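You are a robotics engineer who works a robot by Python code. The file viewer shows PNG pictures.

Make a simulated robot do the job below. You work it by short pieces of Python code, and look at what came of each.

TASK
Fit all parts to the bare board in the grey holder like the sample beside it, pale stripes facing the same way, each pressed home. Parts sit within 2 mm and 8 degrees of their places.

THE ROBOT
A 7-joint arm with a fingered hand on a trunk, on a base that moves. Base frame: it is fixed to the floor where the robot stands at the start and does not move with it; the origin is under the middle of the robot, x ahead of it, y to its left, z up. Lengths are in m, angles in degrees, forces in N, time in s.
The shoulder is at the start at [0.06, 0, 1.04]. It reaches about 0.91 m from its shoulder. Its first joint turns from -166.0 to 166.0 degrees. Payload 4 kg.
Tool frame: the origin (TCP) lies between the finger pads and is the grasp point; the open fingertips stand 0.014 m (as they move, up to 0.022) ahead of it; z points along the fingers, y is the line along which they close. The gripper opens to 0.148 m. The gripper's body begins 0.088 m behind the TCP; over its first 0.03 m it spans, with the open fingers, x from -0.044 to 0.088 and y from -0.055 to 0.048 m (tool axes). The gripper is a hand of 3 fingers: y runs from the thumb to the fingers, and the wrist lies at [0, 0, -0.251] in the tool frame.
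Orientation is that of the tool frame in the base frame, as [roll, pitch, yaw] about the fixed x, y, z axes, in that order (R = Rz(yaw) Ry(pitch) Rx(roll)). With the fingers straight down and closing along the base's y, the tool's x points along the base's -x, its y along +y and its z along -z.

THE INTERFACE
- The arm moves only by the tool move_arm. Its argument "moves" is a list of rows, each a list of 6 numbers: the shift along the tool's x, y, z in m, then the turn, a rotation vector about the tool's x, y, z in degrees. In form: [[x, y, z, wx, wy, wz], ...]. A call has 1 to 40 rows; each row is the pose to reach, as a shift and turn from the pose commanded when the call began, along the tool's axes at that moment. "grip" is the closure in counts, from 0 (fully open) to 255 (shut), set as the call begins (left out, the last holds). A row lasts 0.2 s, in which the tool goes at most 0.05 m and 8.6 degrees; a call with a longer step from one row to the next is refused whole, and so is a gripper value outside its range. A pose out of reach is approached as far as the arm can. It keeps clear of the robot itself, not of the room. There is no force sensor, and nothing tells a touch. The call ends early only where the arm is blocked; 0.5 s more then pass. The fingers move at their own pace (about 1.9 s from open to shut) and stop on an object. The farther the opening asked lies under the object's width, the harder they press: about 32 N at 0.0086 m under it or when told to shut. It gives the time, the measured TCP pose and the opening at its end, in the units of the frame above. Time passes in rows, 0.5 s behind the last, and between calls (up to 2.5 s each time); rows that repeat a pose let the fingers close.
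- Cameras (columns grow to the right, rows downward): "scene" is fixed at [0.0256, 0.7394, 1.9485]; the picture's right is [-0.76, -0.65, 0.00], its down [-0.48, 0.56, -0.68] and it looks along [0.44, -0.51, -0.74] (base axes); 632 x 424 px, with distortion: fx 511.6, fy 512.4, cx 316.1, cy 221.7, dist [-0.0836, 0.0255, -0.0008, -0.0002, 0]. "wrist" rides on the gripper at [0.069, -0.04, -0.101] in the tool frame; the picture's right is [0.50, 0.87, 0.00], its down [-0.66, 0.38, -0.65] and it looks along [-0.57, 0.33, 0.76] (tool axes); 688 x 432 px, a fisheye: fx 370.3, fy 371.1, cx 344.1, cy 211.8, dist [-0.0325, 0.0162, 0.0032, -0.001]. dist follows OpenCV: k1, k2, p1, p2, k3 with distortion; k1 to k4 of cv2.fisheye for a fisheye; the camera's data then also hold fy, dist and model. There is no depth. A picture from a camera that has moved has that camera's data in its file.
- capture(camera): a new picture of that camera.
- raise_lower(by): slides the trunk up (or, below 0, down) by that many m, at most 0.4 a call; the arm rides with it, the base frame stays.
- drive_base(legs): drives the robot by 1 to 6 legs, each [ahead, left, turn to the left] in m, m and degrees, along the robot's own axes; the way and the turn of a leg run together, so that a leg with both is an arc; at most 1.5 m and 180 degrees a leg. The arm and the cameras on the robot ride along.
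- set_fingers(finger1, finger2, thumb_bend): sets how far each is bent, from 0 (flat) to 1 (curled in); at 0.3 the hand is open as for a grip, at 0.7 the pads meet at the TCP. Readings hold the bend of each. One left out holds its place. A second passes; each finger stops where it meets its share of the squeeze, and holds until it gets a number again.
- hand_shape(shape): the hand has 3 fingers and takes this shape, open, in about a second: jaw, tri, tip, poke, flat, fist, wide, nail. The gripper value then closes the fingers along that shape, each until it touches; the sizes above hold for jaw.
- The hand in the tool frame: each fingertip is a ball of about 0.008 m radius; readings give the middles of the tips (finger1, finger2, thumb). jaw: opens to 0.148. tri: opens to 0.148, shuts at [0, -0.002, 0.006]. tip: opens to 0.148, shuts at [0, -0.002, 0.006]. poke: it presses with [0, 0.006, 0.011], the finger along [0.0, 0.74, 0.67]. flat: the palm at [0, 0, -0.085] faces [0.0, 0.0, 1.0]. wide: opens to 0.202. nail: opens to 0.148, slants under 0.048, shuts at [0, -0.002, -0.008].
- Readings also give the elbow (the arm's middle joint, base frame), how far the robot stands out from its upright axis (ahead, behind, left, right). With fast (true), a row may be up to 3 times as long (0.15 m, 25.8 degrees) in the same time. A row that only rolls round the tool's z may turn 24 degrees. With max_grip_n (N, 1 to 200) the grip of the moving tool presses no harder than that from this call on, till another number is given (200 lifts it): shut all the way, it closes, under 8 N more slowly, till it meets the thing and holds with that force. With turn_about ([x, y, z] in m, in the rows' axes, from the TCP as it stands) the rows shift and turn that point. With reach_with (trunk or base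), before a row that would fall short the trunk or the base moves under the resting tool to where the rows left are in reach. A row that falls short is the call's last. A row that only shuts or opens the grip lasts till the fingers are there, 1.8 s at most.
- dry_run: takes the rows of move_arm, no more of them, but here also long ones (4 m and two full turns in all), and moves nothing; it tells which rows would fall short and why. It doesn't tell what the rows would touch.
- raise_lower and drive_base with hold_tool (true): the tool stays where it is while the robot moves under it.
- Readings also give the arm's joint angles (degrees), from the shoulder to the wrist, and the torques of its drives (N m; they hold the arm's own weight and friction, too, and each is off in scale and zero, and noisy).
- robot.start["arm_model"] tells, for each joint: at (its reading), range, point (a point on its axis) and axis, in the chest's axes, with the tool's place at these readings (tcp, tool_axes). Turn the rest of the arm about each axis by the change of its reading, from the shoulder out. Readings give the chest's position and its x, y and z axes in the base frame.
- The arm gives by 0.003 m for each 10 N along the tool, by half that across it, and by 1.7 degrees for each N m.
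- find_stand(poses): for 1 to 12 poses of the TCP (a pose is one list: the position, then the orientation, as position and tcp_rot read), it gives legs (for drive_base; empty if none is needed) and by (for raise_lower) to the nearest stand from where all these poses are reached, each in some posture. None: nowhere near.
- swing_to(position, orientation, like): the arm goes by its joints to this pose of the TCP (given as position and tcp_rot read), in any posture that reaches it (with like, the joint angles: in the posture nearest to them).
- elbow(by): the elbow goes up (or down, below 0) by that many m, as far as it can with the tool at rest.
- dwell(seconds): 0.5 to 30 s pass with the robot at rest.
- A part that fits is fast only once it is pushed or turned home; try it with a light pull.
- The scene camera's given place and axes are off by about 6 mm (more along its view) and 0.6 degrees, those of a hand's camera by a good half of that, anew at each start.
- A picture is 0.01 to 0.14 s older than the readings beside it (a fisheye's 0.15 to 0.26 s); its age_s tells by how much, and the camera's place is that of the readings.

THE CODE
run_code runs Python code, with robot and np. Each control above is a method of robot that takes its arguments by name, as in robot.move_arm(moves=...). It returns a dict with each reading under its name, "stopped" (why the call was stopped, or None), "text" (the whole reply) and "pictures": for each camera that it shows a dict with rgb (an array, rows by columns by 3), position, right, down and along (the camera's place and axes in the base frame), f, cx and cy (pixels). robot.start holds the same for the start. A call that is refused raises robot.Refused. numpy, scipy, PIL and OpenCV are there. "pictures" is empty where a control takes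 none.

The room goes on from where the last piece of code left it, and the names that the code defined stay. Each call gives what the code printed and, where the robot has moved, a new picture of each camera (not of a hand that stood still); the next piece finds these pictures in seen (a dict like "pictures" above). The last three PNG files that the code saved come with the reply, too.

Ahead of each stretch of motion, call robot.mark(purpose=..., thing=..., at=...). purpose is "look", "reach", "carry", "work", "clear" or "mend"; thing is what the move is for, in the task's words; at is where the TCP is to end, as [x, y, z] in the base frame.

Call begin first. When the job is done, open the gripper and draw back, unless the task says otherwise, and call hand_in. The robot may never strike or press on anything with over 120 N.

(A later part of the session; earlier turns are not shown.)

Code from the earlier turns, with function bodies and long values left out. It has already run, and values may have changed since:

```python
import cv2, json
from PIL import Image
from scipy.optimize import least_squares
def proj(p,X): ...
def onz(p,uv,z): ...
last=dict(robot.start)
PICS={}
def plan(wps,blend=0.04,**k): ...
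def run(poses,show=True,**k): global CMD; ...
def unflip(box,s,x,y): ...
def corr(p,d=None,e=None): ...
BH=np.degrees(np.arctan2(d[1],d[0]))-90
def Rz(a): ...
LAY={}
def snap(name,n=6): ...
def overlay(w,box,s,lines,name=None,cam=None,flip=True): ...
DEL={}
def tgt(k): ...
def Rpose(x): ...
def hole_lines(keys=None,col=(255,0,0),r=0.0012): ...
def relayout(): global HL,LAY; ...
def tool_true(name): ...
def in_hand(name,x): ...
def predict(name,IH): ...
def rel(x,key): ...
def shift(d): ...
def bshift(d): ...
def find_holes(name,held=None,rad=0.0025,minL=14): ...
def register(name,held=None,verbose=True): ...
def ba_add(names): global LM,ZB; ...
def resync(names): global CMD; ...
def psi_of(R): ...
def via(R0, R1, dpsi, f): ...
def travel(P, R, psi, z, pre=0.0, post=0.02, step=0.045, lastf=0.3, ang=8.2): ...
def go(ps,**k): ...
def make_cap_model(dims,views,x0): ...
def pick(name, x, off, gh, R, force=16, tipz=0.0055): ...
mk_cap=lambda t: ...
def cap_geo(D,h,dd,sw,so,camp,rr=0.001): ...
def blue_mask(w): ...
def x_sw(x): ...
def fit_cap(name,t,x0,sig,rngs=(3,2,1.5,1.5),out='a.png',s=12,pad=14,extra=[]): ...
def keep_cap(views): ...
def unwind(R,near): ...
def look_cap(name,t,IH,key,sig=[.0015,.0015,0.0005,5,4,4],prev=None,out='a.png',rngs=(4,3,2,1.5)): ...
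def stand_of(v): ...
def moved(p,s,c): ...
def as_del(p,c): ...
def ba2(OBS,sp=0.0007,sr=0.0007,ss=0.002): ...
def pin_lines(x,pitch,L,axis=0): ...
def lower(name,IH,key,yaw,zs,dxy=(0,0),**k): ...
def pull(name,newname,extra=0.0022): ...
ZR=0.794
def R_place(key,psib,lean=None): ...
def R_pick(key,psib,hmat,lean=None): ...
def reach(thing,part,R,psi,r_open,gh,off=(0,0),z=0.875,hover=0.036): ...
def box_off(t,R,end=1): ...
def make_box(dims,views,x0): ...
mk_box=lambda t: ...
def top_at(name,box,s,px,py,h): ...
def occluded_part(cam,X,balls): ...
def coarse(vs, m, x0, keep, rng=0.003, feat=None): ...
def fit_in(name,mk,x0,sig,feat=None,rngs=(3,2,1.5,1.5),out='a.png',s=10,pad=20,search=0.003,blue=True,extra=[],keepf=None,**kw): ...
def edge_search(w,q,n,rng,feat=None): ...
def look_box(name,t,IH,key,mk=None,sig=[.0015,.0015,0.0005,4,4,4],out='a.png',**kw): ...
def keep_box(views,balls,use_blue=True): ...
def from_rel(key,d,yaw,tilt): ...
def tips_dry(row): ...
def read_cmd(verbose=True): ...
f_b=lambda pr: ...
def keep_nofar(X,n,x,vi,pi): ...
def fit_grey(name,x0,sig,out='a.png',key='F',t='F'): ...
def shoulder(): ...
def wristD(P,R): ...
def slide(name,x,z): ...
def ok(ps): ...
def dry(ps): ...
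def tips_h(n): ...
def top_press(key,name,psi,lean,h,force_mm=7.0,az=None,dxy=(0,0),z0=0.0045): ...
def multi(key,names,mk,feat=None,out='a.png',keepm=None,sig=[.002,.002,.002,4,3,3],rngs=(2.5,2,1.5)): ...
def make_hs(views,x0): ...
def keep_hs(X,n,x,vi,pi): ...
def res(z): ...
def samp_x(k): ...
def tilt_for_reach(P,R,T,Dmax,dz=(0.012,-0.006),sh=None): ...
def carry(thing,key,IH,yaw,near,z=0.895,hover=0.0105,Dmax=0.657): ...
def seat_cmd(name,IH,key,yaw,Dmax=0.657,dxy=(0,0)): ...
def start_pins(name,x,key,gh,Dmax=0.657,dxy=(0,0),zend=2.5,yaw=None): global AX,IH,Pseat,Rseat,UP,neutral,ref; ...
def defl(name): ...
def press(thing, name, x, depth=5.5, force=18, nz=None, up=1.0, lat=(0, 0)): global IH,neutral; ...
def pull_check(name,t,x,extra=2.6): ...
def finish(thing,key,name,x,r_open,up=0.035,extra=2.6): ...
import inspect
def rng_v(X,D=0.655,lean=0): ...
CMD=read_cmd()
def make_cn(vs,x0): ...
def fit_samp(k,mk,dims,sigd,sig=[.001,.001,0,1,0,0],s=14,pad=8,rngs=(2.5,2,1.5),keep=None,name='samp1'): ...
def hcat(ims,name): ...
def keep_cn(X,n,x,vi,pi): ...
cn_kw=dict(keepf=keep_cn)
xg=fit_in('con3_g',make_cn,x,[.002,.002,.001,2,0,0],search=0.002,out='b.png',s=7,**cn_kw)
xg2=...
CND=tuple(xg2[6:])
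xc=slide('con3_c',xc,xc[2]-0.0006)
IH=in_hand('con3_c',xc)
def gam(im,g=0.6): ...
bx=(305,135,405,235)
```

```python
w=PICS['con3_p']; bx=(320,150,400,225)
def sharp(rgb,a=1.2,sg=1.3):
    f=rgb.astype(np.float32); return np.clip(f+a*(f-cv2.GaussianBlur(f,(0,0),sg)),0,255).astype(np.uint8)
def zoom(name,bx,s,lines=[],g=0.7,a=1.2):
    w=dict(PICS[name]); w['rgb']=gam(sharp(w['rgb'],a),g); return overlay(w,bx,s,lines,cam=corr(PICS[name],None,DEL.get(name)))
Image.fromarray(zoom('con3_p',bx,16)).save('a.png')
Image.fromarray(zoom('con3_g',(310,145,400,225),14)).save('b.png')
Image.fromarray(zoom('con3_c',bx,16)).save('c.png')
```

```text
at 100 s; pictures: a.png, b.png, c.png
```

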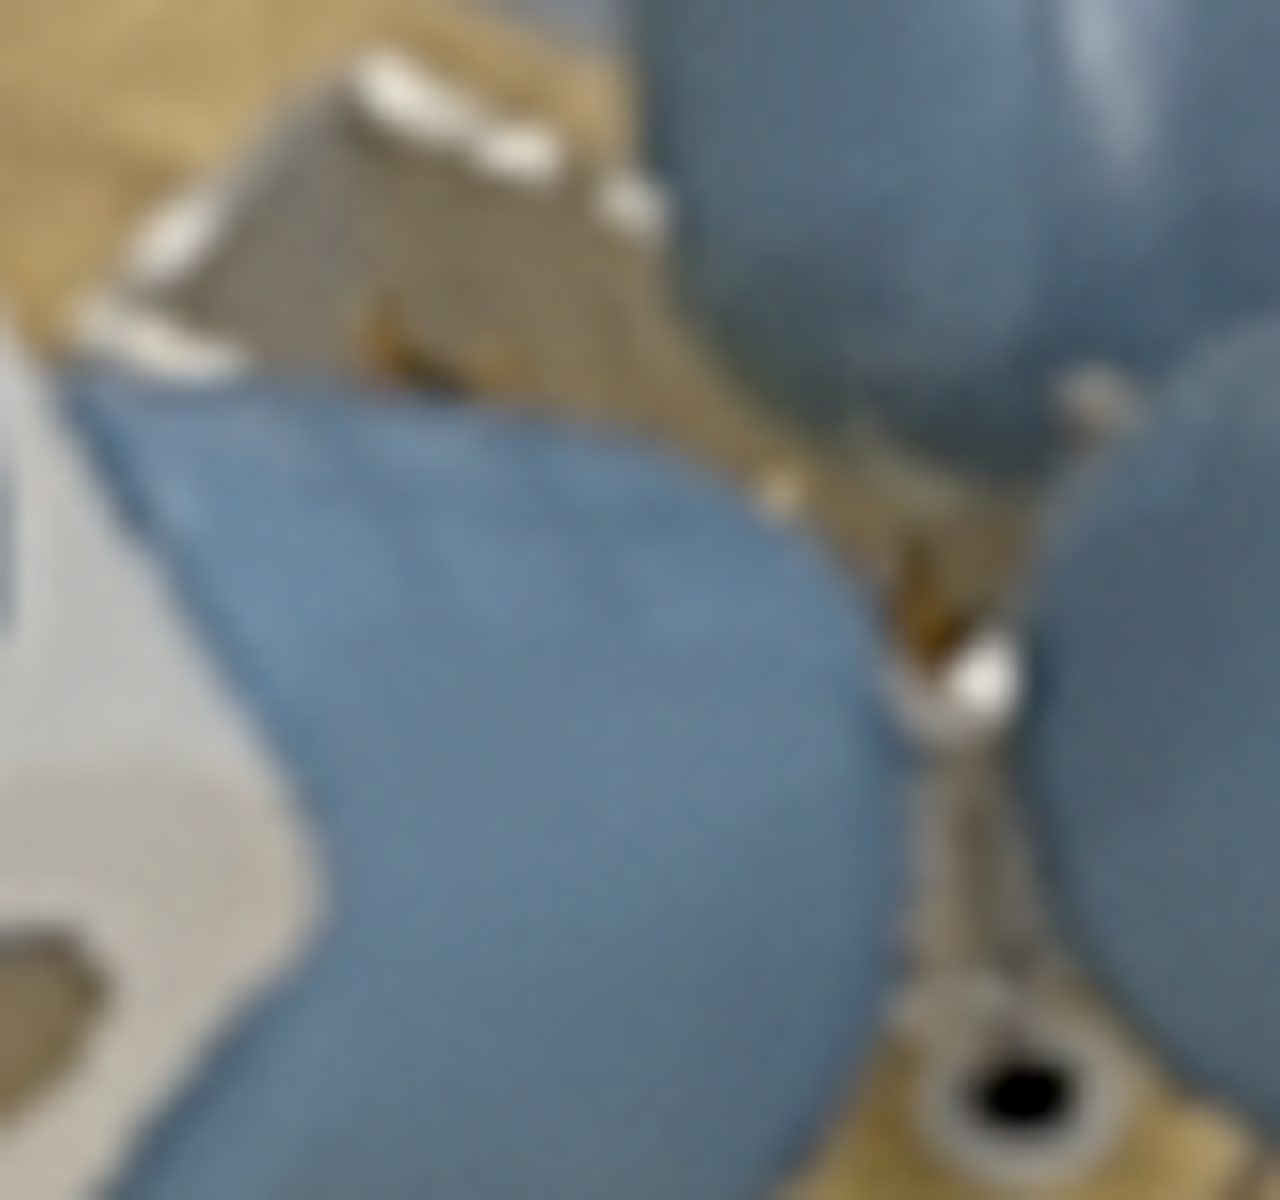

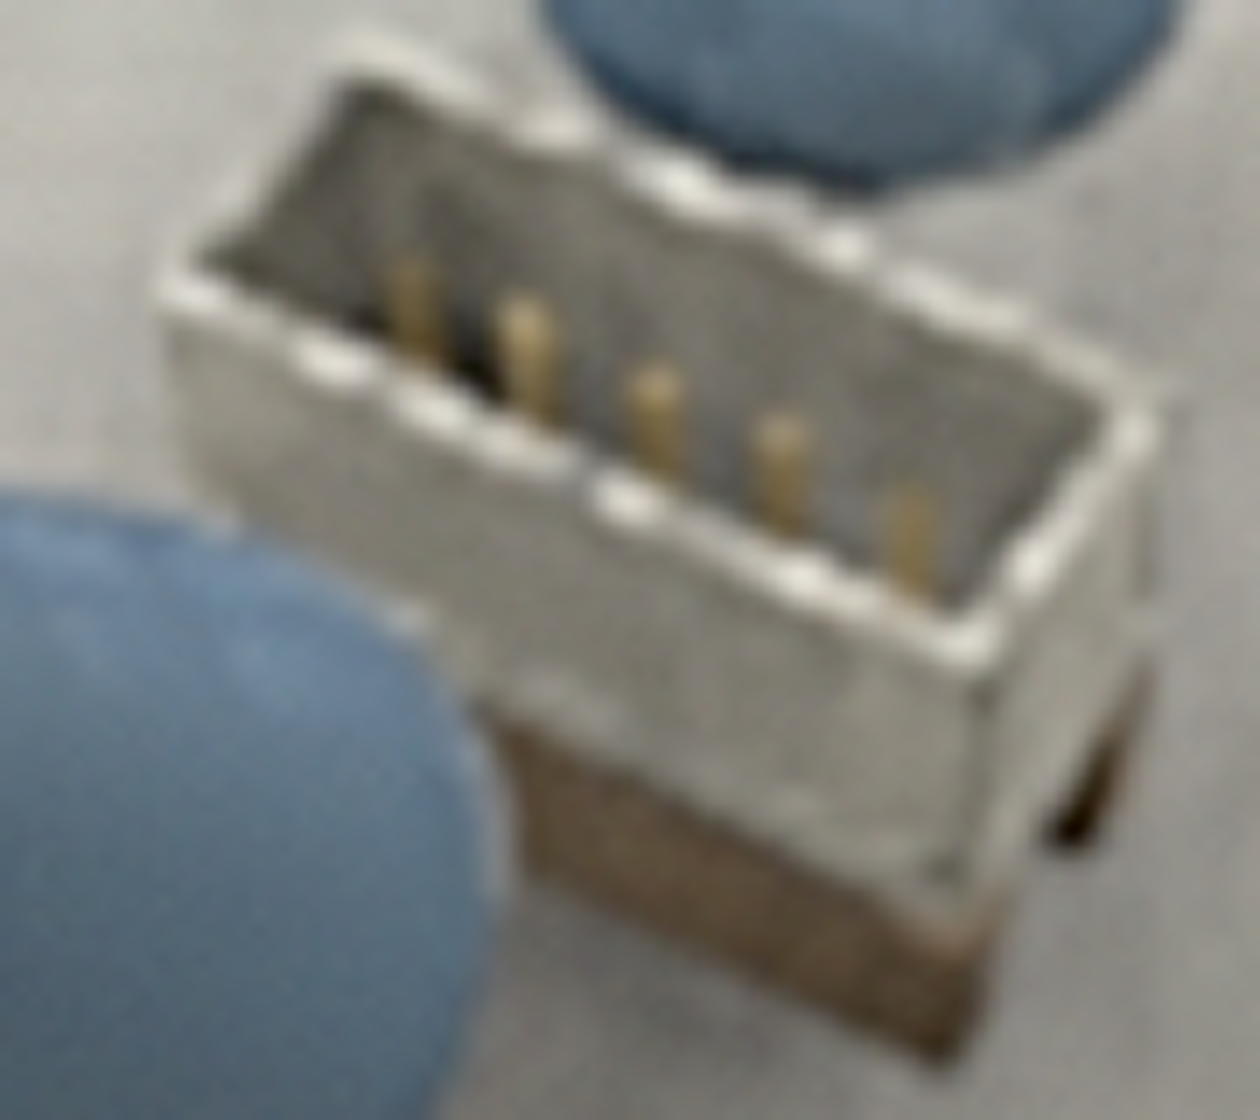

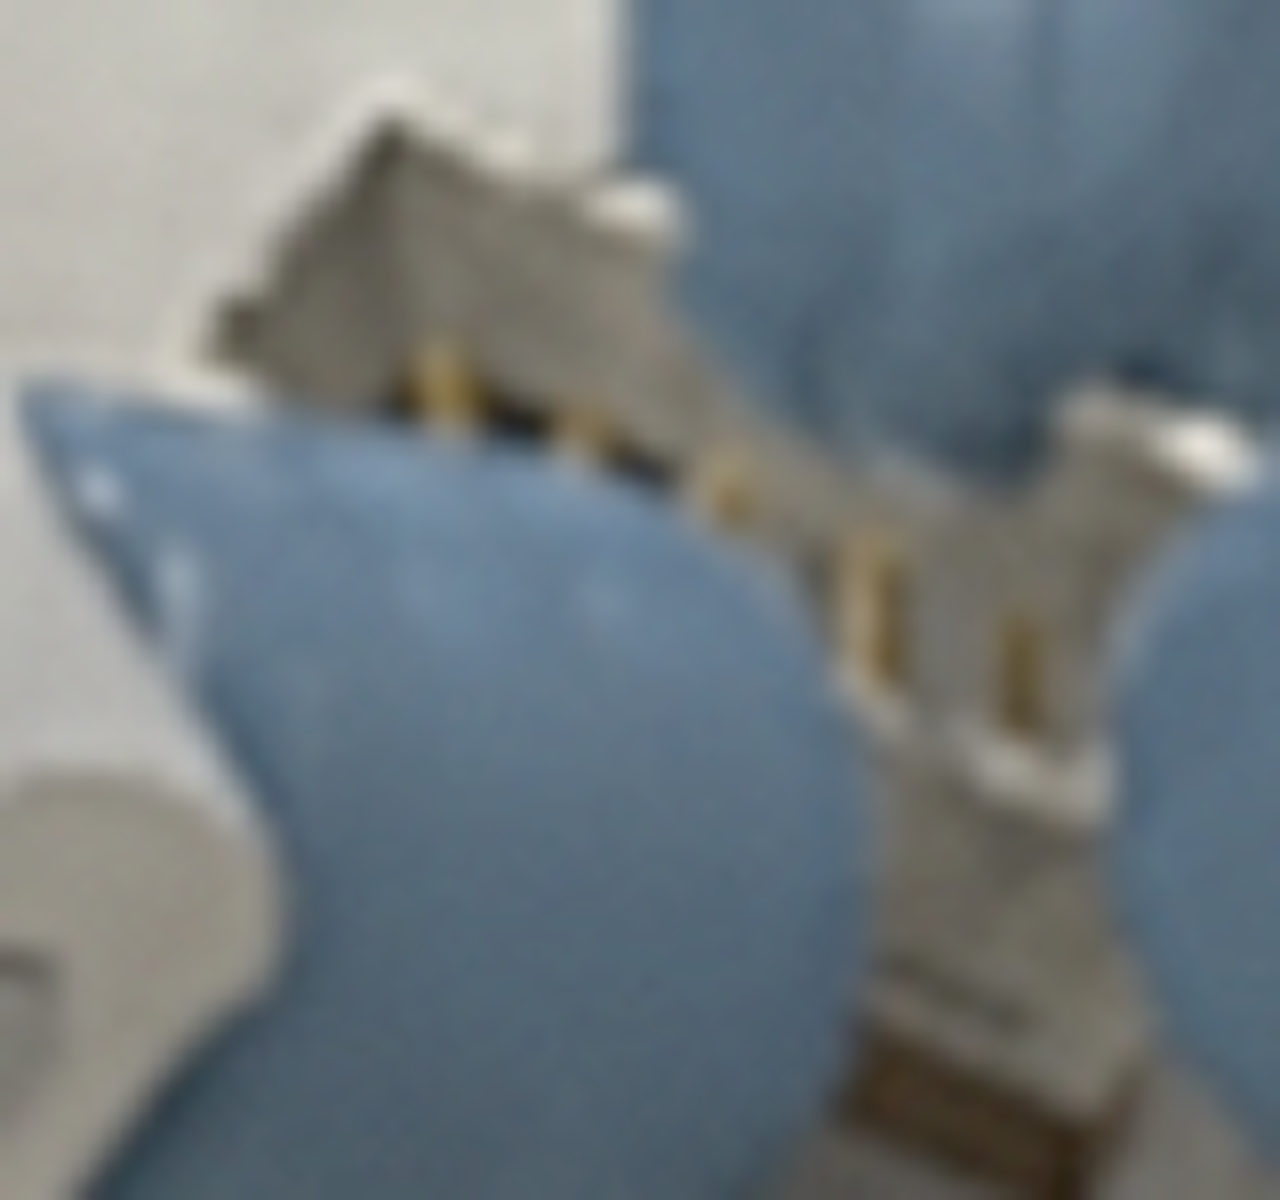

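```python
def camof(n): return corr(PICS[n],None,DEL.get(n))
def pts_in(name,x,L): return proj(camof(name),np.array(L)@Rpose(x).T+x[:3])
bg=(310,145,400,225)
def loc(name,x,box,s,px,py,axis,val):
    c=camof(name); R=Rpose(x); o=R.T@(c['position']-x[:3]); X=onz(c,unflip(box,s,px,py),x[2])[0]; d=R.T@(X-c['position']); return o+d*(val-o[axis])/d[axis]
hh=CND[2]
Lp=[loc('con3_g',xg2[:6],bg,14,*p,0,0) for p in[(412,275),(525,320),(655,385),(782,440),(910,505)]]; print((np.array(Lp)*1e3).round(2))
Lc=[loc('con3_g',xg2[:6],bg,14,*p,2,hh) for p in[(360,75),(200,265),(950,618),(1115,400),(975,675)]]; print((np.array(Lc)*1e3).round(2))
Lb=loc('con3_g',xg2[:6],bg,14,955,935,2,0); print(Lb*1e3)
def tips_w(n):
    p,Rt=tool_true(n); return np.array(PICS[n]['read']['fingertips'])@Rt.T+p
def pnp(name,x0,L,q,sq,sig,cons=None):
    sig=np.array(sig); x0=np.array(x0[:6])
    def res(z):
        x=x0+z*sig; o=[z,((pts_in(name,x,L)-q)/np.array(sq)[:,None]).ravel()]
        if cons: o.append(cons(x))
        return np.concatenate(o)
    s=least_squares(res,np.zeros(6)); x=x0+s.x*sig; sd=np.sqrt(np.diag(np.linalg.inv(s.jac.T@s.jac)))*sig
    print('sd',(sd[:3]*1e3).round(2),sd[3:].round(1),'res px',(pts_in(name,x,L)-q).round(1).tolist(),'tips in part',((tips_w(name)-x[:3])@Rpose(x)*1e3).round(1).tolist()); return x
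sg=[.003,.003,.002,6,6,6]
qc=np.array([unflip(bx,16,*p) for p in[(390,120),(205,345),(1080,765),(1095,815),(1105,1115),(445,365),(580,425),(725,475),(870,555),(1020,635)]])
x1=pnp('con3_c',xc,[Lc[0],Lc[1],Lc[2],Lc[4],Lb]+Lp,qc,[.6,.8,.8,.8,.6]+[.7]*5,sg); print(in_hand('con3_c',x1)[0]*1e3,x1)
qp=np.array([unflip(bx,16,*p) for p in[(345,95),(150,300),(935,690),(965,745),(1010,1025),(385,315),(505,365),(778,495),(915,565)]])
LL=[Lc[0],Lc[1],Lc[2],Lc[4],Lb,Lp[0],Lp[1],Lp[3],Lp[4]]
x2=pnp('con3_p',predict('con3_p',IH),LL,qp,[.7,.7,.6,.8,1.5,.8,.8,.6,.8],sg); print(rel(x2,'CN1'),in_hand('con3_p',x2)[0]*1e3)
```

```text
[[ 0.   -7.75 10.51]
 [ 0.   -4.06 10.81]
 [ 0.    0.09 10.55]
 [ 0.    4.07 10.67]
 [ 0.    8.02 10.36]]
[[ -3.98 -11.88  12.67]
 [  4.05 -11.95  12.67]
 [  4.23  11.47  12.67]
 [ -4.24  11.89  12.67]
 [  5.49  12.88  12.67]]
[ 5.4729 12.7366  0.    ]
sd [0.45 0.68 0.93] [0.8 1.2 1.4] res px [[0.2, -0.5], [0.3, -0.7], [0.7, 0.3], [-0.2, -0.8], [0.6, -0.1], [-0.3, 0.3], [-0.0, 0.8], [-0.4, -0.7], [-0.5, 0.4], [-0.5, 0.8]] tips in part [[9.5, 0.6, 12.1], [-11.9, 2.1, 11.1], [-1.4, 17.4, 12.1]]
[ 1.1571  6.586  16.8693] [ 0.5613  0.3321  0.7955 22.1264  0.4025  2.3458]
sd [0.56 1.13 1.36] [0.8 1.3 1.9] res px [[0.3, 0.2], [0.4, -0.2], [-0.1, 0.2], [0.4, -0.3], [0.7, -2.0], [-0.3, 0.0], [-0.2, 0.2], [-0.3, 0.2], [-0.4, 0.1]] tips in part [[11.1, 5.2, 14.1], [-10.3, 5.4, 13.3], [-2.0, 19.9, 14.2]]
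off mm [-2.06 -2.8   7.45] yaw -3.9 tilt [6.1 1.9] [-0.7582  9.4281 19.3231]
at 100 s; pictures: none, as the robot has not moved
```

```python
for n,k in[('or1_p7','OR_near'),('or1_p8','OR_near'),('G1_p4','G_near'),('con1_c2','F'),('con1_c3','F'),('hs1_p3u','HS_a')]:
    if n not in DEL: continue
    T=(tips_w(n)-tgt(k))@Rz(BH)*1e3; v=(tgt(k)-camof(n)['position'])@Rz(BH); print(n,T.round(1).tolist(),'view',(v/np.linalg.norm(v)).round(2),'psi %.0f'%(psi_of(tool_true(n)[1])-BH))
for n in PICS:
    if n in DEL and 'cmd' in PICS[n]: print(n,((tool_true(n)[0]-PICS[n]['cmd'][0])@Rz(BH)*1e3).round(1),end='; ')
```

```text
or1_p7 [[12.2, -0.4, 12.2], [-2.1, -18.9, 10.3], [-10.6, -2.1, 10.9]] view [ 0.01 -0.45 -0.89] psi -121
or1_p8 [[12.1, -0.1, 12.4], [-2.2, -18.6, 10.4], [-10.6, -1.8, 11.0]] view [ 0.01 -0.45 -0.89] psi -121
G1_p4 [[-5.1, 11.1, 12.4], [10.1, 2.4, 11.9], [-7.0, -7.4, 13.1]] view [ 0.56 -0.06 -0.83] psi -30
con1_c2 [[10.5, -2.6, 12.2], [-1.1, -19.2, 11.4], [-10.9, -2.1, 11.0]] view [ 0.05 -0.53 -0.84] psi -120
con1_c3 [[10.7, -2.1, 11.8], [-1.2, -19.8, 11.2], [-10.5, -2.5, 11.0]] view [ 0.04 -0.53 -0.85] psi -120
hs1_p3u [[12.6, -2.8, 22.1], [0.5, -24.2, 21.7], [-12.7, -3.1, 18.7]] view [ 0.08 -0.5  -0.86] psi -119
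or1_h [-1.1 -0.   0. ]; or1_g [ 0.  -0.2  0.1]; or1_p [1.2 0.9 1. ]; or1_p2 [1.4 0.1 0.4]; or1_p3 [ 1.8 -0.3  2. ]; or1_p4 [ 1.7 -0.8  3.4]; or1_p5 [ 1.7 -1.3  3.3]; or1_p6 [ 1.6 -1.6  5.1]; or1_p7 [ 1.6 -0.6 -0.7]; or1_p8 [ 1.5 -0.3 -1.6]; or1_r [ 0.7  0.3 -0.4]; G1_h [-1.2  0.9  1.1]; G1_g [-1.5  0.9  0.3]; G1_p [0.6 0.3 0.1]; G1_p2 [0.9 0.6 1.8]; G1_p3 [1.3 0.7 4.3]; G1_p4 [ 0.8  0.8 -2.9]; G1_r [ 0.5  1.3 -3.3]; con1_p [ 0.1  1.  -0.6]; con1_p2 [ 0.9 -0.1 -0.9]; con1_p3 [ 0.4 -0.2  1.5]; con1_p4 [-0.5 -0.3  7.1]; con1_p5 [ 0.2  0.2 -2.6]; con1_p6 [ 0.4 -0.2 -0.6]; con1_p7 [-1.1  0.1  7.7]; con1_r [ 0.8 -0.  -0.6]; con1_t [ 0.9  0.5 11.2]; con1_r2 [0.7 0.3 0.4]; con1_c2 [ 0.3 -0.4 -0.6]; con1_c3 [ 0.6 -0.7 -3.6]; con1_r3 [ 0.5 -0.7 -1.4]; hs1_p [0.1 0.6 2. ]; hs1_p2 [-0.1  0.2  1. ]; hs1_p3 [-0.3  0.2  4.6]; hs1_p3u [ 0.1  0.3 -1.5]; hs1_r [ 0.5  0.3 -0.1]; con3_p [-0.1 -0.9 -1.4];
at 100 s; pictures: none, as the robot has not moved
```

```python
def cons_sym(name,i,j,s=0.4,extra=None):
    def c(x):
        T=(tips_w(name)-x[:3])@Rpose(x)*1e3; return np.array([(T[i,0]+T[j,0])/2/s])
    return c
x2=pnp('con3_p',x2,LL,qp,[.7,.7,.6,.8,2.5,.8,.8,.6,.8],[.003,.003,.003,8,8,8],cons_sym('con3_p',0,1)); print(rel(x2,'CN1'))
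def align(name,x,key,z=8.0,Dmax=0.657,dxy=(0,0),yaw=None):
    global IH
    IH=in_hand(name,x); P,R,ax=seat_cmd(name,IH,key,BH if yaw is None else yaw,Dmax,dxy)
    ps=plan([(P+ax*z*1e-3,R)],step=0.004,ang=3,first=0.8,lastf=0.6); ok(ps); return run(ps)
align('con3_p',x2,'CN1',8.0)
def look0(name,t,key):
    snap(name); DEL[name]=np.zeros(6); register(name,(t,predict(name,IH))); x0=predict(name,IH)
    print('pred',rel(x0,key),' tool-cmd mm',((tool_true(name)[0]-CMD[0])*1e3).round(2),last['fingertips']); return x0
x0=look0('con3_p2','CN','CN1')
def cn_lines(x):
    R=Rpose(x); Lc_=np.array([Lc[0],Lc[1],Lc[2],Lc[3],Lc[0]]); o=[(Lc_@R.T+x[:3],(255,0,255)),(np.array([Lc[4],Lb])@R.T+x[:3],(255,0,255))]
    return o+[(np.array([p,p-[0,0,0.002]])@R.T+x[:3],(0,255,0)) for p in Lp]
Image.fromarray(zoom('con3_p2',bx,16,cn_lines(x0)+hole_lines(['CN1']))).save('a.png')
```

```text
sd [0.51 0.58 0.63] [0.7 1.2 2.2] res px [[0.2, 0.1], [0.5, -0.2], [-0.0, 0.2], [0.5, -0.3], [0.8, -2.5], [-0.3, -0.0], [-0.2, 0.1], [-0.3, 0.1], [-0.4, -0.0]] tips in part [[10.9, 5.0, 13.6], [-10.6, 5.1, 13.0], [-2.3, 19.6, 13.7]]
off mm [-1.64 -2.57  7.85] yaw -4.3 tilt [6.3 1.3]
part tilt for reach 0.0 hand lean 6.0
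t 101.2 pos [0.879, -0.1814, 0.8343] rot [174.3, -0.9, 34.8] gap 0.0088 stopped None 
  q [-12.2, 59.6, -52.2, 76.6, 45.3, 61.4, 34.5] base [0.2462, -0.2472, 22.6] chest [0.247, -0.2446, 1.0388]
con3_p2 cam in cmd frame [ 0.0702 -0.0392 -0.0997]
con3_p2 holes 14 med px 0.11 max 0.27 del [-0.15  0.93  1.11  0.26 -0.43 -0.17]
pred off mm [ 0.06 -0.33  8.42] yaw -0.3 tilt [-0.  -0.1]  tool-cmd mm [ 0.65 -0.98 -0.99] [[0.011, 0.0062, 0.0051], [-0.0104, 0.0047, 0.0053], [-0.0012, -0.0091, 0.0033]]
at 101 s; pictures: scene, wrist, a.png
```

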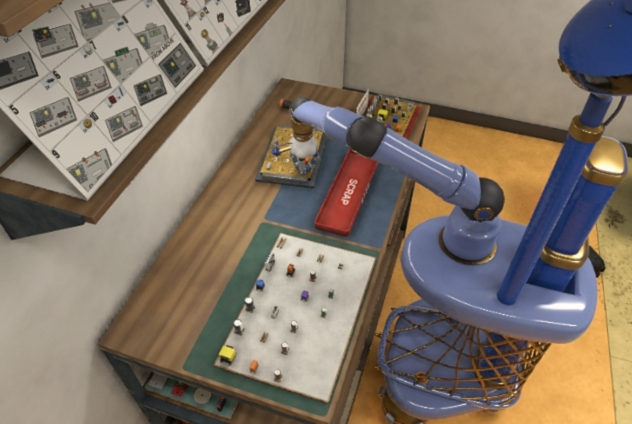

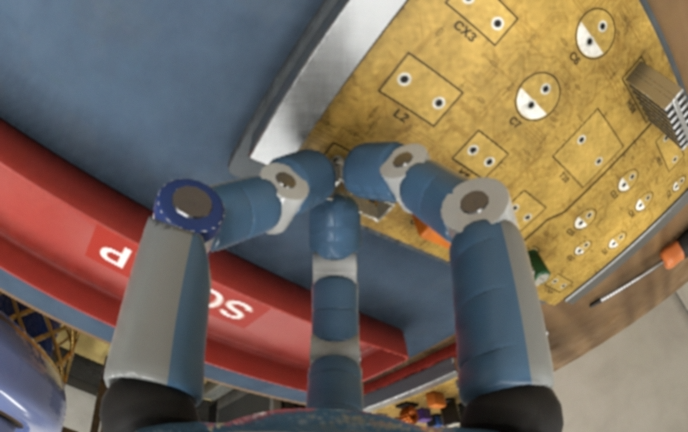

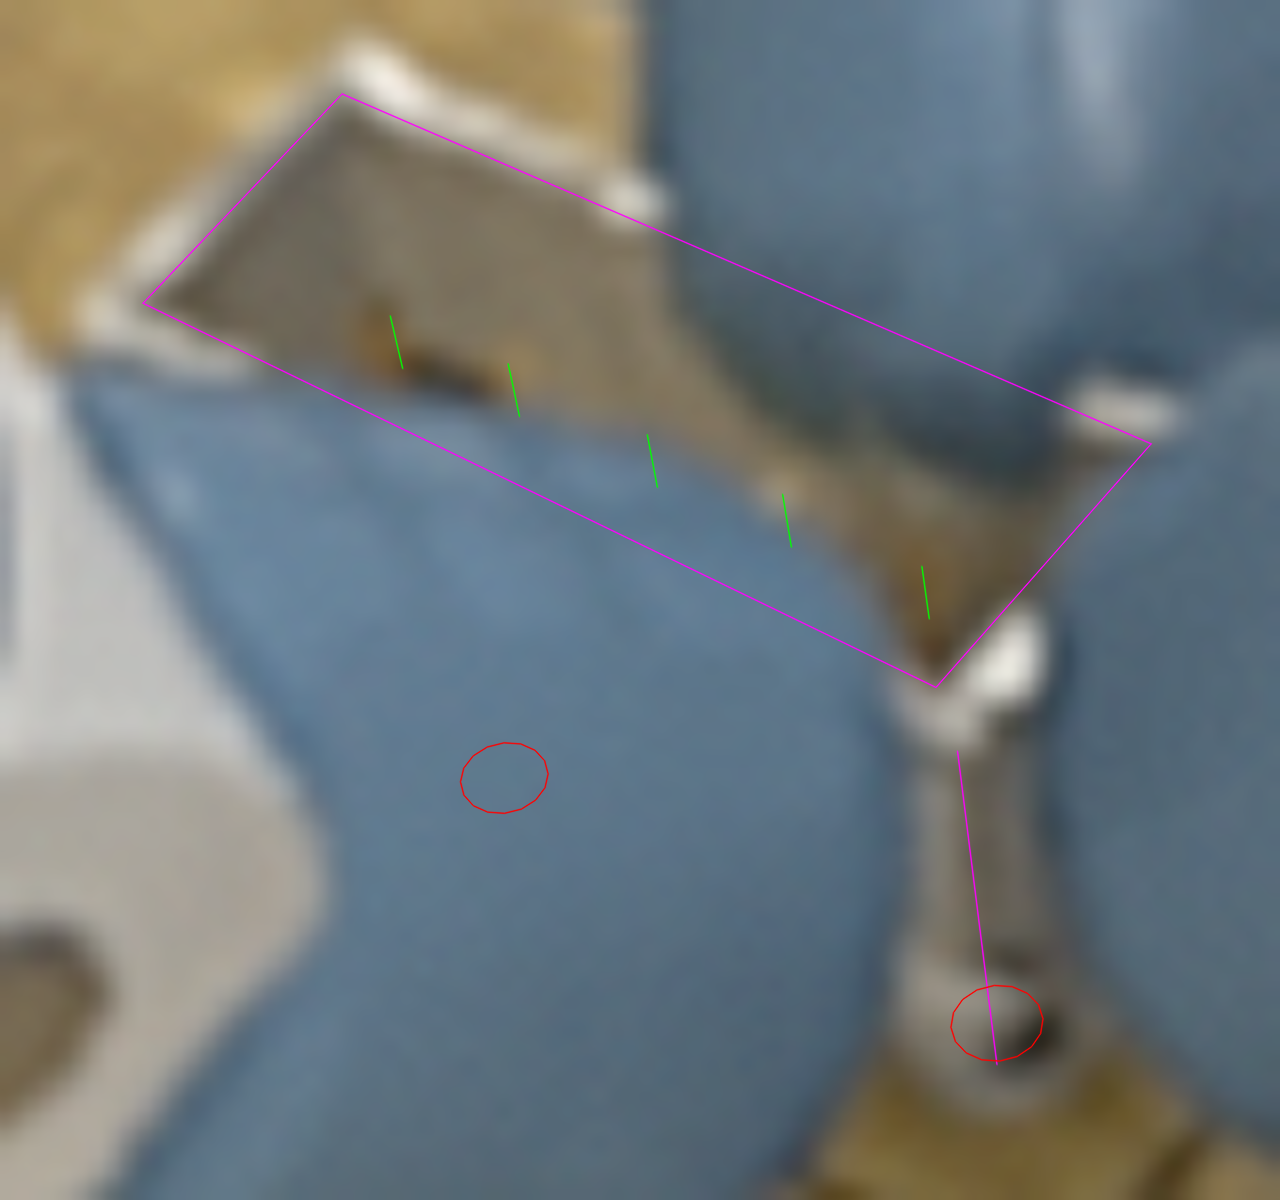

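```python
start_pins('con3_p2',x0,'CN1',0.013,zend=2.5)
x0=look0('con3_p3','CN','CN1'); defl('con3_p3')
Image.fromarray(zoom('con3_p3',bx,16,cn_lines(x0)+hole_lines(['CN1']))).save('a.png')
```

```text
part tilt for reach 0.0 hand lean 5.9
t 102.5 pos [0.8788, -0.1815, 0.8298] rot [174.2, -0.9, 35.3] gap 0.0101 stopped None 
  q [-12.2, 59.7, -51.8, 77.1, 45.4, 60.6, 33.8] base [0.2462, -0.2473, 22.6] chest [0.2467, -0.2448, 1.0389]
con3_p3 cam in cmd frame [ 0.069  -0.0391 -0.1012]
con3_p3 holes 9 med px 0.12 max 0.24 del [-0.85 -0.05  0.1   0.16  0.21 -0.98]
pred off mm [0.02 1.01 3.89] yaw 0.2 tilt [-0.  -0.2]  tool-cmd mm [ 0.06 -0.14  0.39] [[0.011, 0.0062, 0.0051], [-0.0104, 0.0047, 0.0053], [-0.0012, -0.0091, 0.0033]]
defl [-0.07  1.02  1.38] F [ 0.2  0.9 -3.1]
con3_p3 TCP over board 21.8 tip centres [17.5 16.8 17.6]
at 102 s; pictures: scene, wrist, a.png
```

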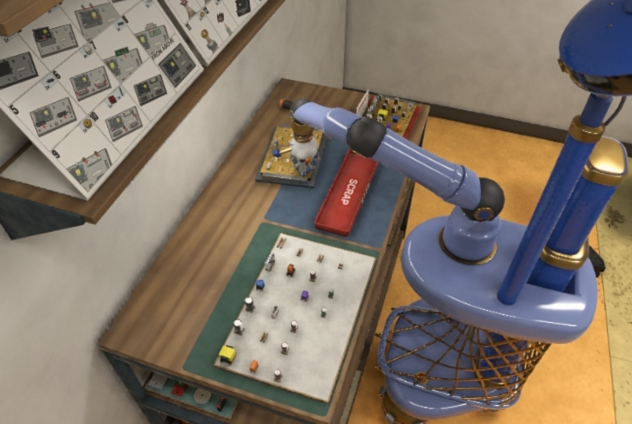

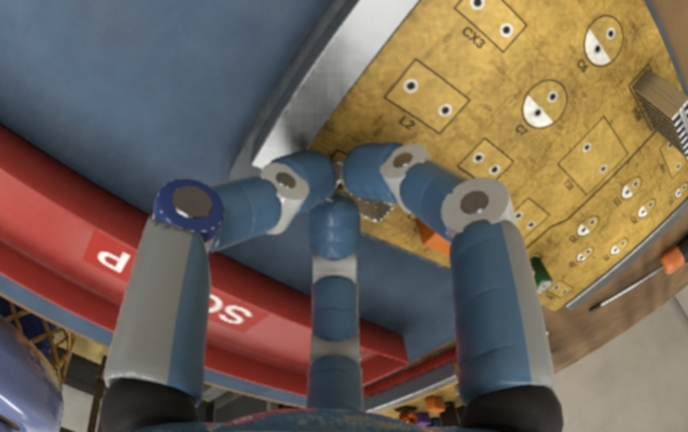

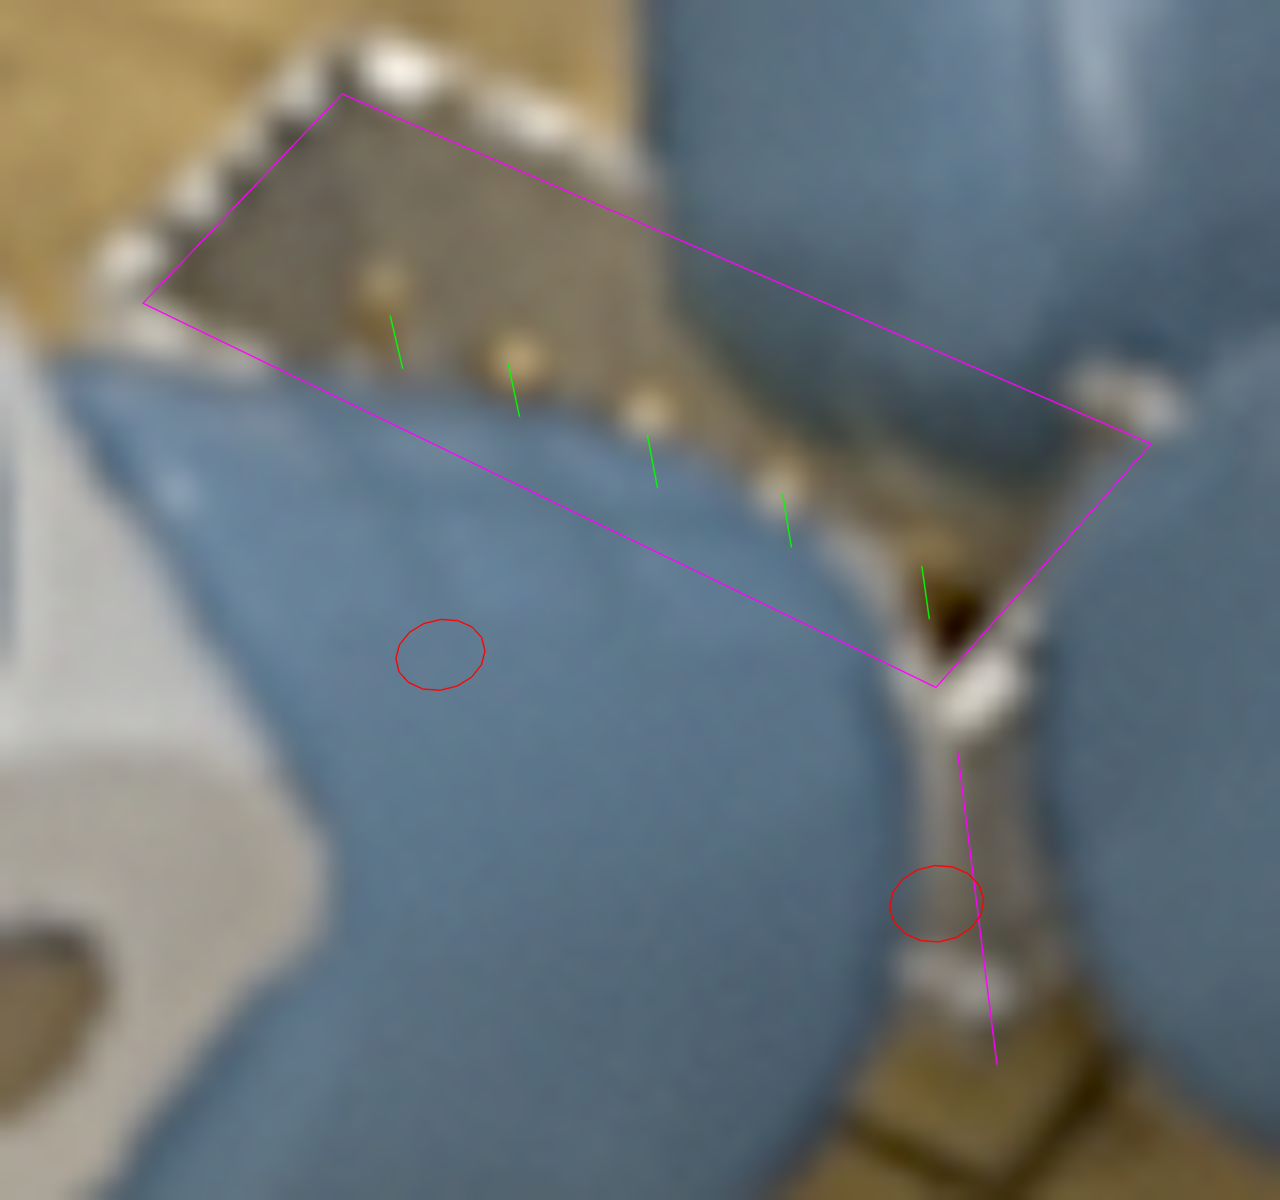

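```python
q3=np.array([unflip(bx,16,*p) for p in[(345,78),(150,278),(945,665),(968,735),(990,1020),(385,285),(518,355),(648,410),(783,487),(925,550)]])
L3=[Lc[0],Lc[1],Lc[2],Lc[4],Lb]+Lp
x3=pnp('con3_p3',x0,L3,q3,[.8,.8,.6,.8,.8,.6,.5,.5,.5,.7],[.003,.003,.003,6,6,6],cons_sym('con3_p3',0,1)); print(rel(x3,'CN1'))
hk=[k for k in HL if 'CN1' in str(k)]; print([(k,((np.array(HL[k][:2])-LAY['CN1'])*1e3).round(2)) for k in hk])
for z in(-0.0055,):
    print('pin tips',((np.array([[0,s*0.0078,z] for s in(-1,1)])@Rpose(x3).T+x3[:3]-tgt('CN1'))@Rz(BH)*1e3).round(2))
print(PICS['con3_p3']['holes'].keys())
Image.fromarray(zoom('con3_p3',(280,110,440,260),8,cn_lines(x3)+hole_lines(['CN1']))).save('a.png')
```

```text
sd [0.31 0.57 0.57] [0.6 1.1 1.4] res px [[0.2, 0.4], [0.4, -0.3], [0.1, -0.4], [0.2, -0.0], [-0.5, -1.7], [-0.4, -0.6], [0.5, 0.7], [-0.1, -0.3], [-0.2, 0.7], [-0.1, 0.1]] tips in part [[11.1, 5.0, 13.3], [-10.3, 5.2, 12.5], [-2.0, 19.6, 13.5]]
off mm [-0.24  0.86  4.35] yaw 0.5 tilt [-0.8  0. ]
[(('CN1', 0), array([0.04, 7.99])), (('CN1', 1), array([-0.04, -7.99]))]
pin tips [[-0.18 -7.02 -1.04]
 [-0.31  8.58 -1.26]]
dict_keys([('K_far', 0), ('K_far', 1), ('OR_far', 1), ('K_near', 0), ('K_near', 1), ('YEL', 0), ('YEL', 1), ('IND', 0), ('IND', 1)])
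at 102 s; pictures: a.png
```

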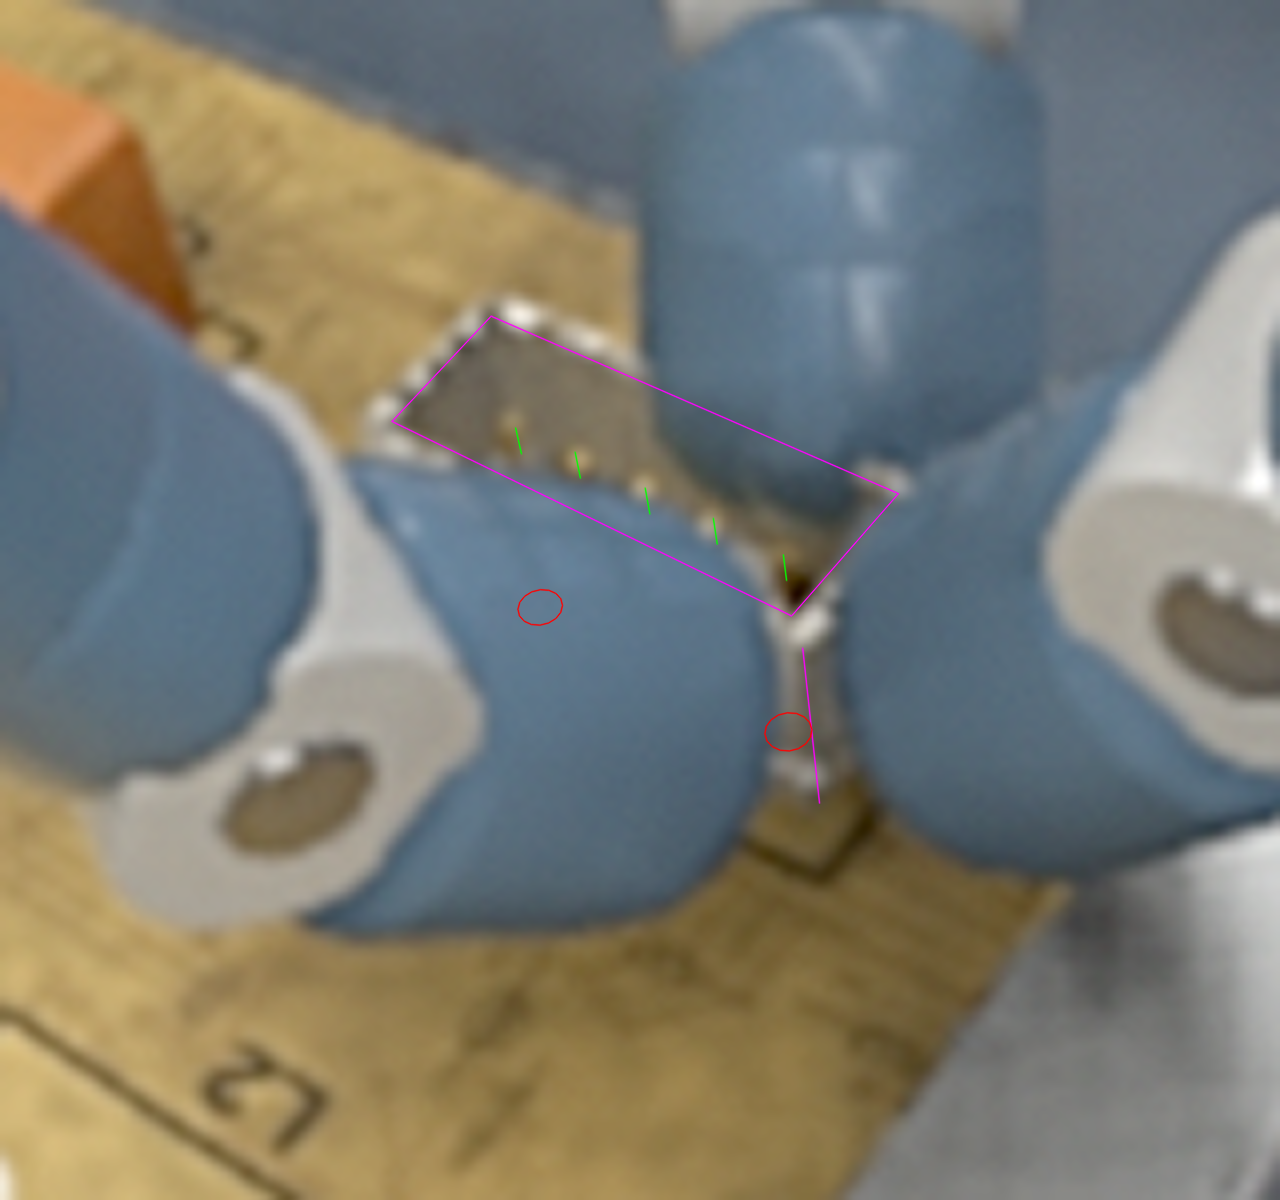

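```python
IH=in_hand('con3_p3',x3)
ps=[bshift(Rz(BH)@[-0.0001,-0.0007,0]),bshift(Rz(BH)@[-0.0001,-0.0011,-0.0003]),bshift(Rz(BH)@[-0.0001,-0.0011,-0.0008])]; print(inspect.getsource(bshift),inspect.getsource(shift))
```

```text
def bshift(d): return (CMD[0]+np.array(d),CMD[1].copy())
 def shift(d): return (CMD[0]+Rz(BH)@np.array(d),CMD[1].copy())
at 102 s; pictures: none, as the robot has not moved
```

```python
ok(ps); run(ps)
x0=look0('con3_p4','CN','CN1'); defl('con3_p4')
Image.fromarray(zoom('con3_p4',bx,16,cn_lines(x0)+hole_lines(['CN1']))).save('a.png')
```

```text
t 103.3 pos [0.8776, -0.181, 0.8286] rot [174.3, -0.8, 35.3] gap 0.0089 stopped None 
  q [-12.0, 59.9, -51.7, 77.1, 45.4, 60.5, 33.8] base [0.2462, -0.2472, 22.6] chest [0.2469, -0.2447, 1.0388]
con3_p4 cam in cmd frame [ 0.0679 -0.0397 -0.1011]
con3_p4 holes 10 med px 0.12 max 0.23 del [-0.33 -0.87 -0.41  0.28  0.36 -0.96]
pred off mm [-0.61  0.48  3.31] yaw 0.4 tilt [-0.8  0.1]  tool-cmd mm [-0.5   0.34  0.15] [[0.0097, 0.0062, 0.0048], [-0.0104, 0.0047, 0.0053], [0.0003, -0.0079, 0.0037]]
defl [-0.29  1.73  1.14] F [ 1.5 -0.3 -0.2]
con3_p4 TCP over board 20.8 tip centres [16.7 15.8 16.3]
at 103 s; pictures: scene, wrist, a.png
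```

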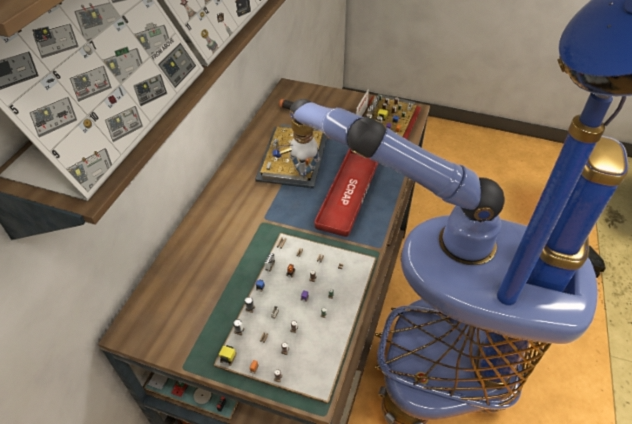

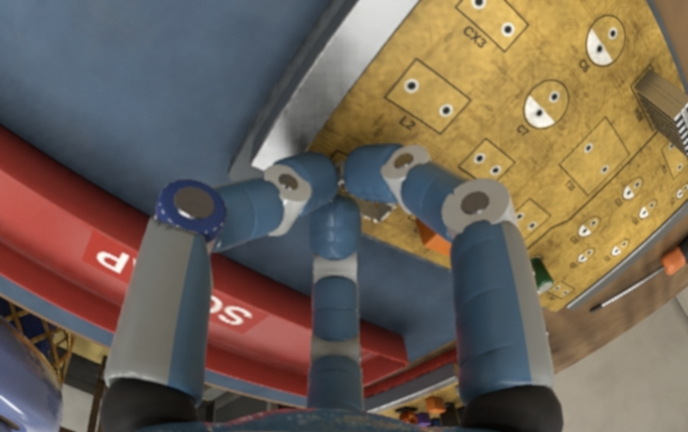

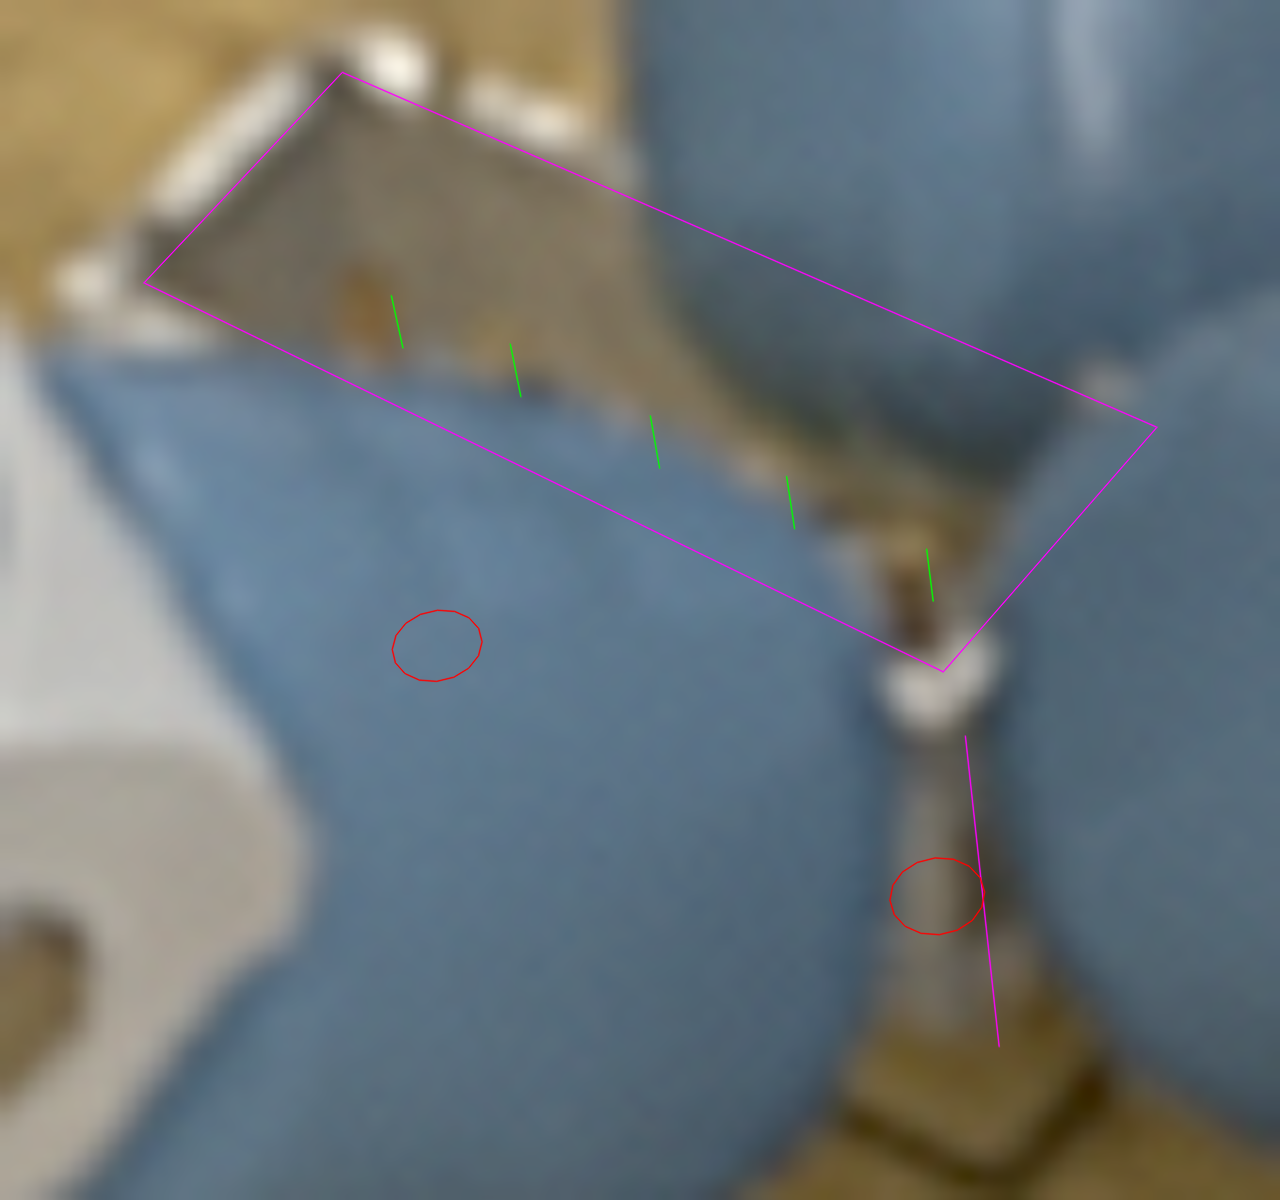

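```python
q4=np.array([unflip(bx,16,*p) for p in[(330,75),(130,272),(915,655),(938,730),(960,1035),(362,280),(497,340),(770,470),(900,540)]])
x4=pnp('con3_p4',x0,LL,q4,[.8,.8,.6,.8,1.5,.6,.6,.7,.6],[.003,.003,.003,6,6,6],cons_sym('con3_p4',0,1)); print(rel(x4,'CN1'))
press('white connector','con3_p4',x4,depth=5.5,force=18,nz=-0.3,lat=(0.0002,-0.0007))
x0=look0('con3_p5','CN','CN1'); defl('con3_p5')
Image.fromarray(zoom('con3_p5',bx,16,cn_lines(x0)+hole_lines(['CN1'])+[(x_,(0,255,255)) for x_,_ in cn_lines(np.r_[tgt('CN1'),BH,0,0])[:2]])).save('a.png')
```

```text
sd [0.4  0.61 0.58] [0.7 1.2 1.8] res px [[0.2, 0.5], [0.2, 0.1], [-0.1, -0.3], [0.0, 0.5], [-0.5, -0.4], [-0.7, -0.5], [0.4, 0.2], [0.4, 0.1], [-0.1, -0.1]] tips in part [[10.1, 5.8, 13.8], [-10.1, 6.0, 13.3], [-0.2, 19.3, 13.8]]
off mm [-0.62 -0.4   2.81] yaw 0.1 tilt [-0.7 -1.1]
t 104.6 pos [0.8767, -0.1813, 0.8241] rot [174.2, -0.8, 35.2] gap 0.0095 stopped None 
  q [-11.9, 60.3, -51.4, 77.0, 45.5, 60.1, 33.9] base [0.2462, -0.2473, 22.6] chest [0.2462, -0.245, 1.0388]
con3_p5 cam in cmd frame [ 0.0698 -0.0393 -0.1039]
con3_p5 holes 9 med px 0.14 max 0.25 del [-1.22  0.63  0.55  0.15  0.12 -0.97]
pred off mm [-0.45 -0.5  -1.93] yaw 0.1 tilt [-0.9 -1.2]  tool-cmd mm [-0.38 -0.12  3.32] [[0.0097, 0.0062, 0.0048], [-0.0104, 0.0047, 0.0053], [-0.0001, -0.0067, 0.0044]]
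defl [-0.43  1.27  3.62] F [ 2.6  0.3 -7.4]
con3_p5 TCP over board 16.0 tip centres [12.  11.  10.9]
at 105 s; pictures: scene, wrist, a.png
```

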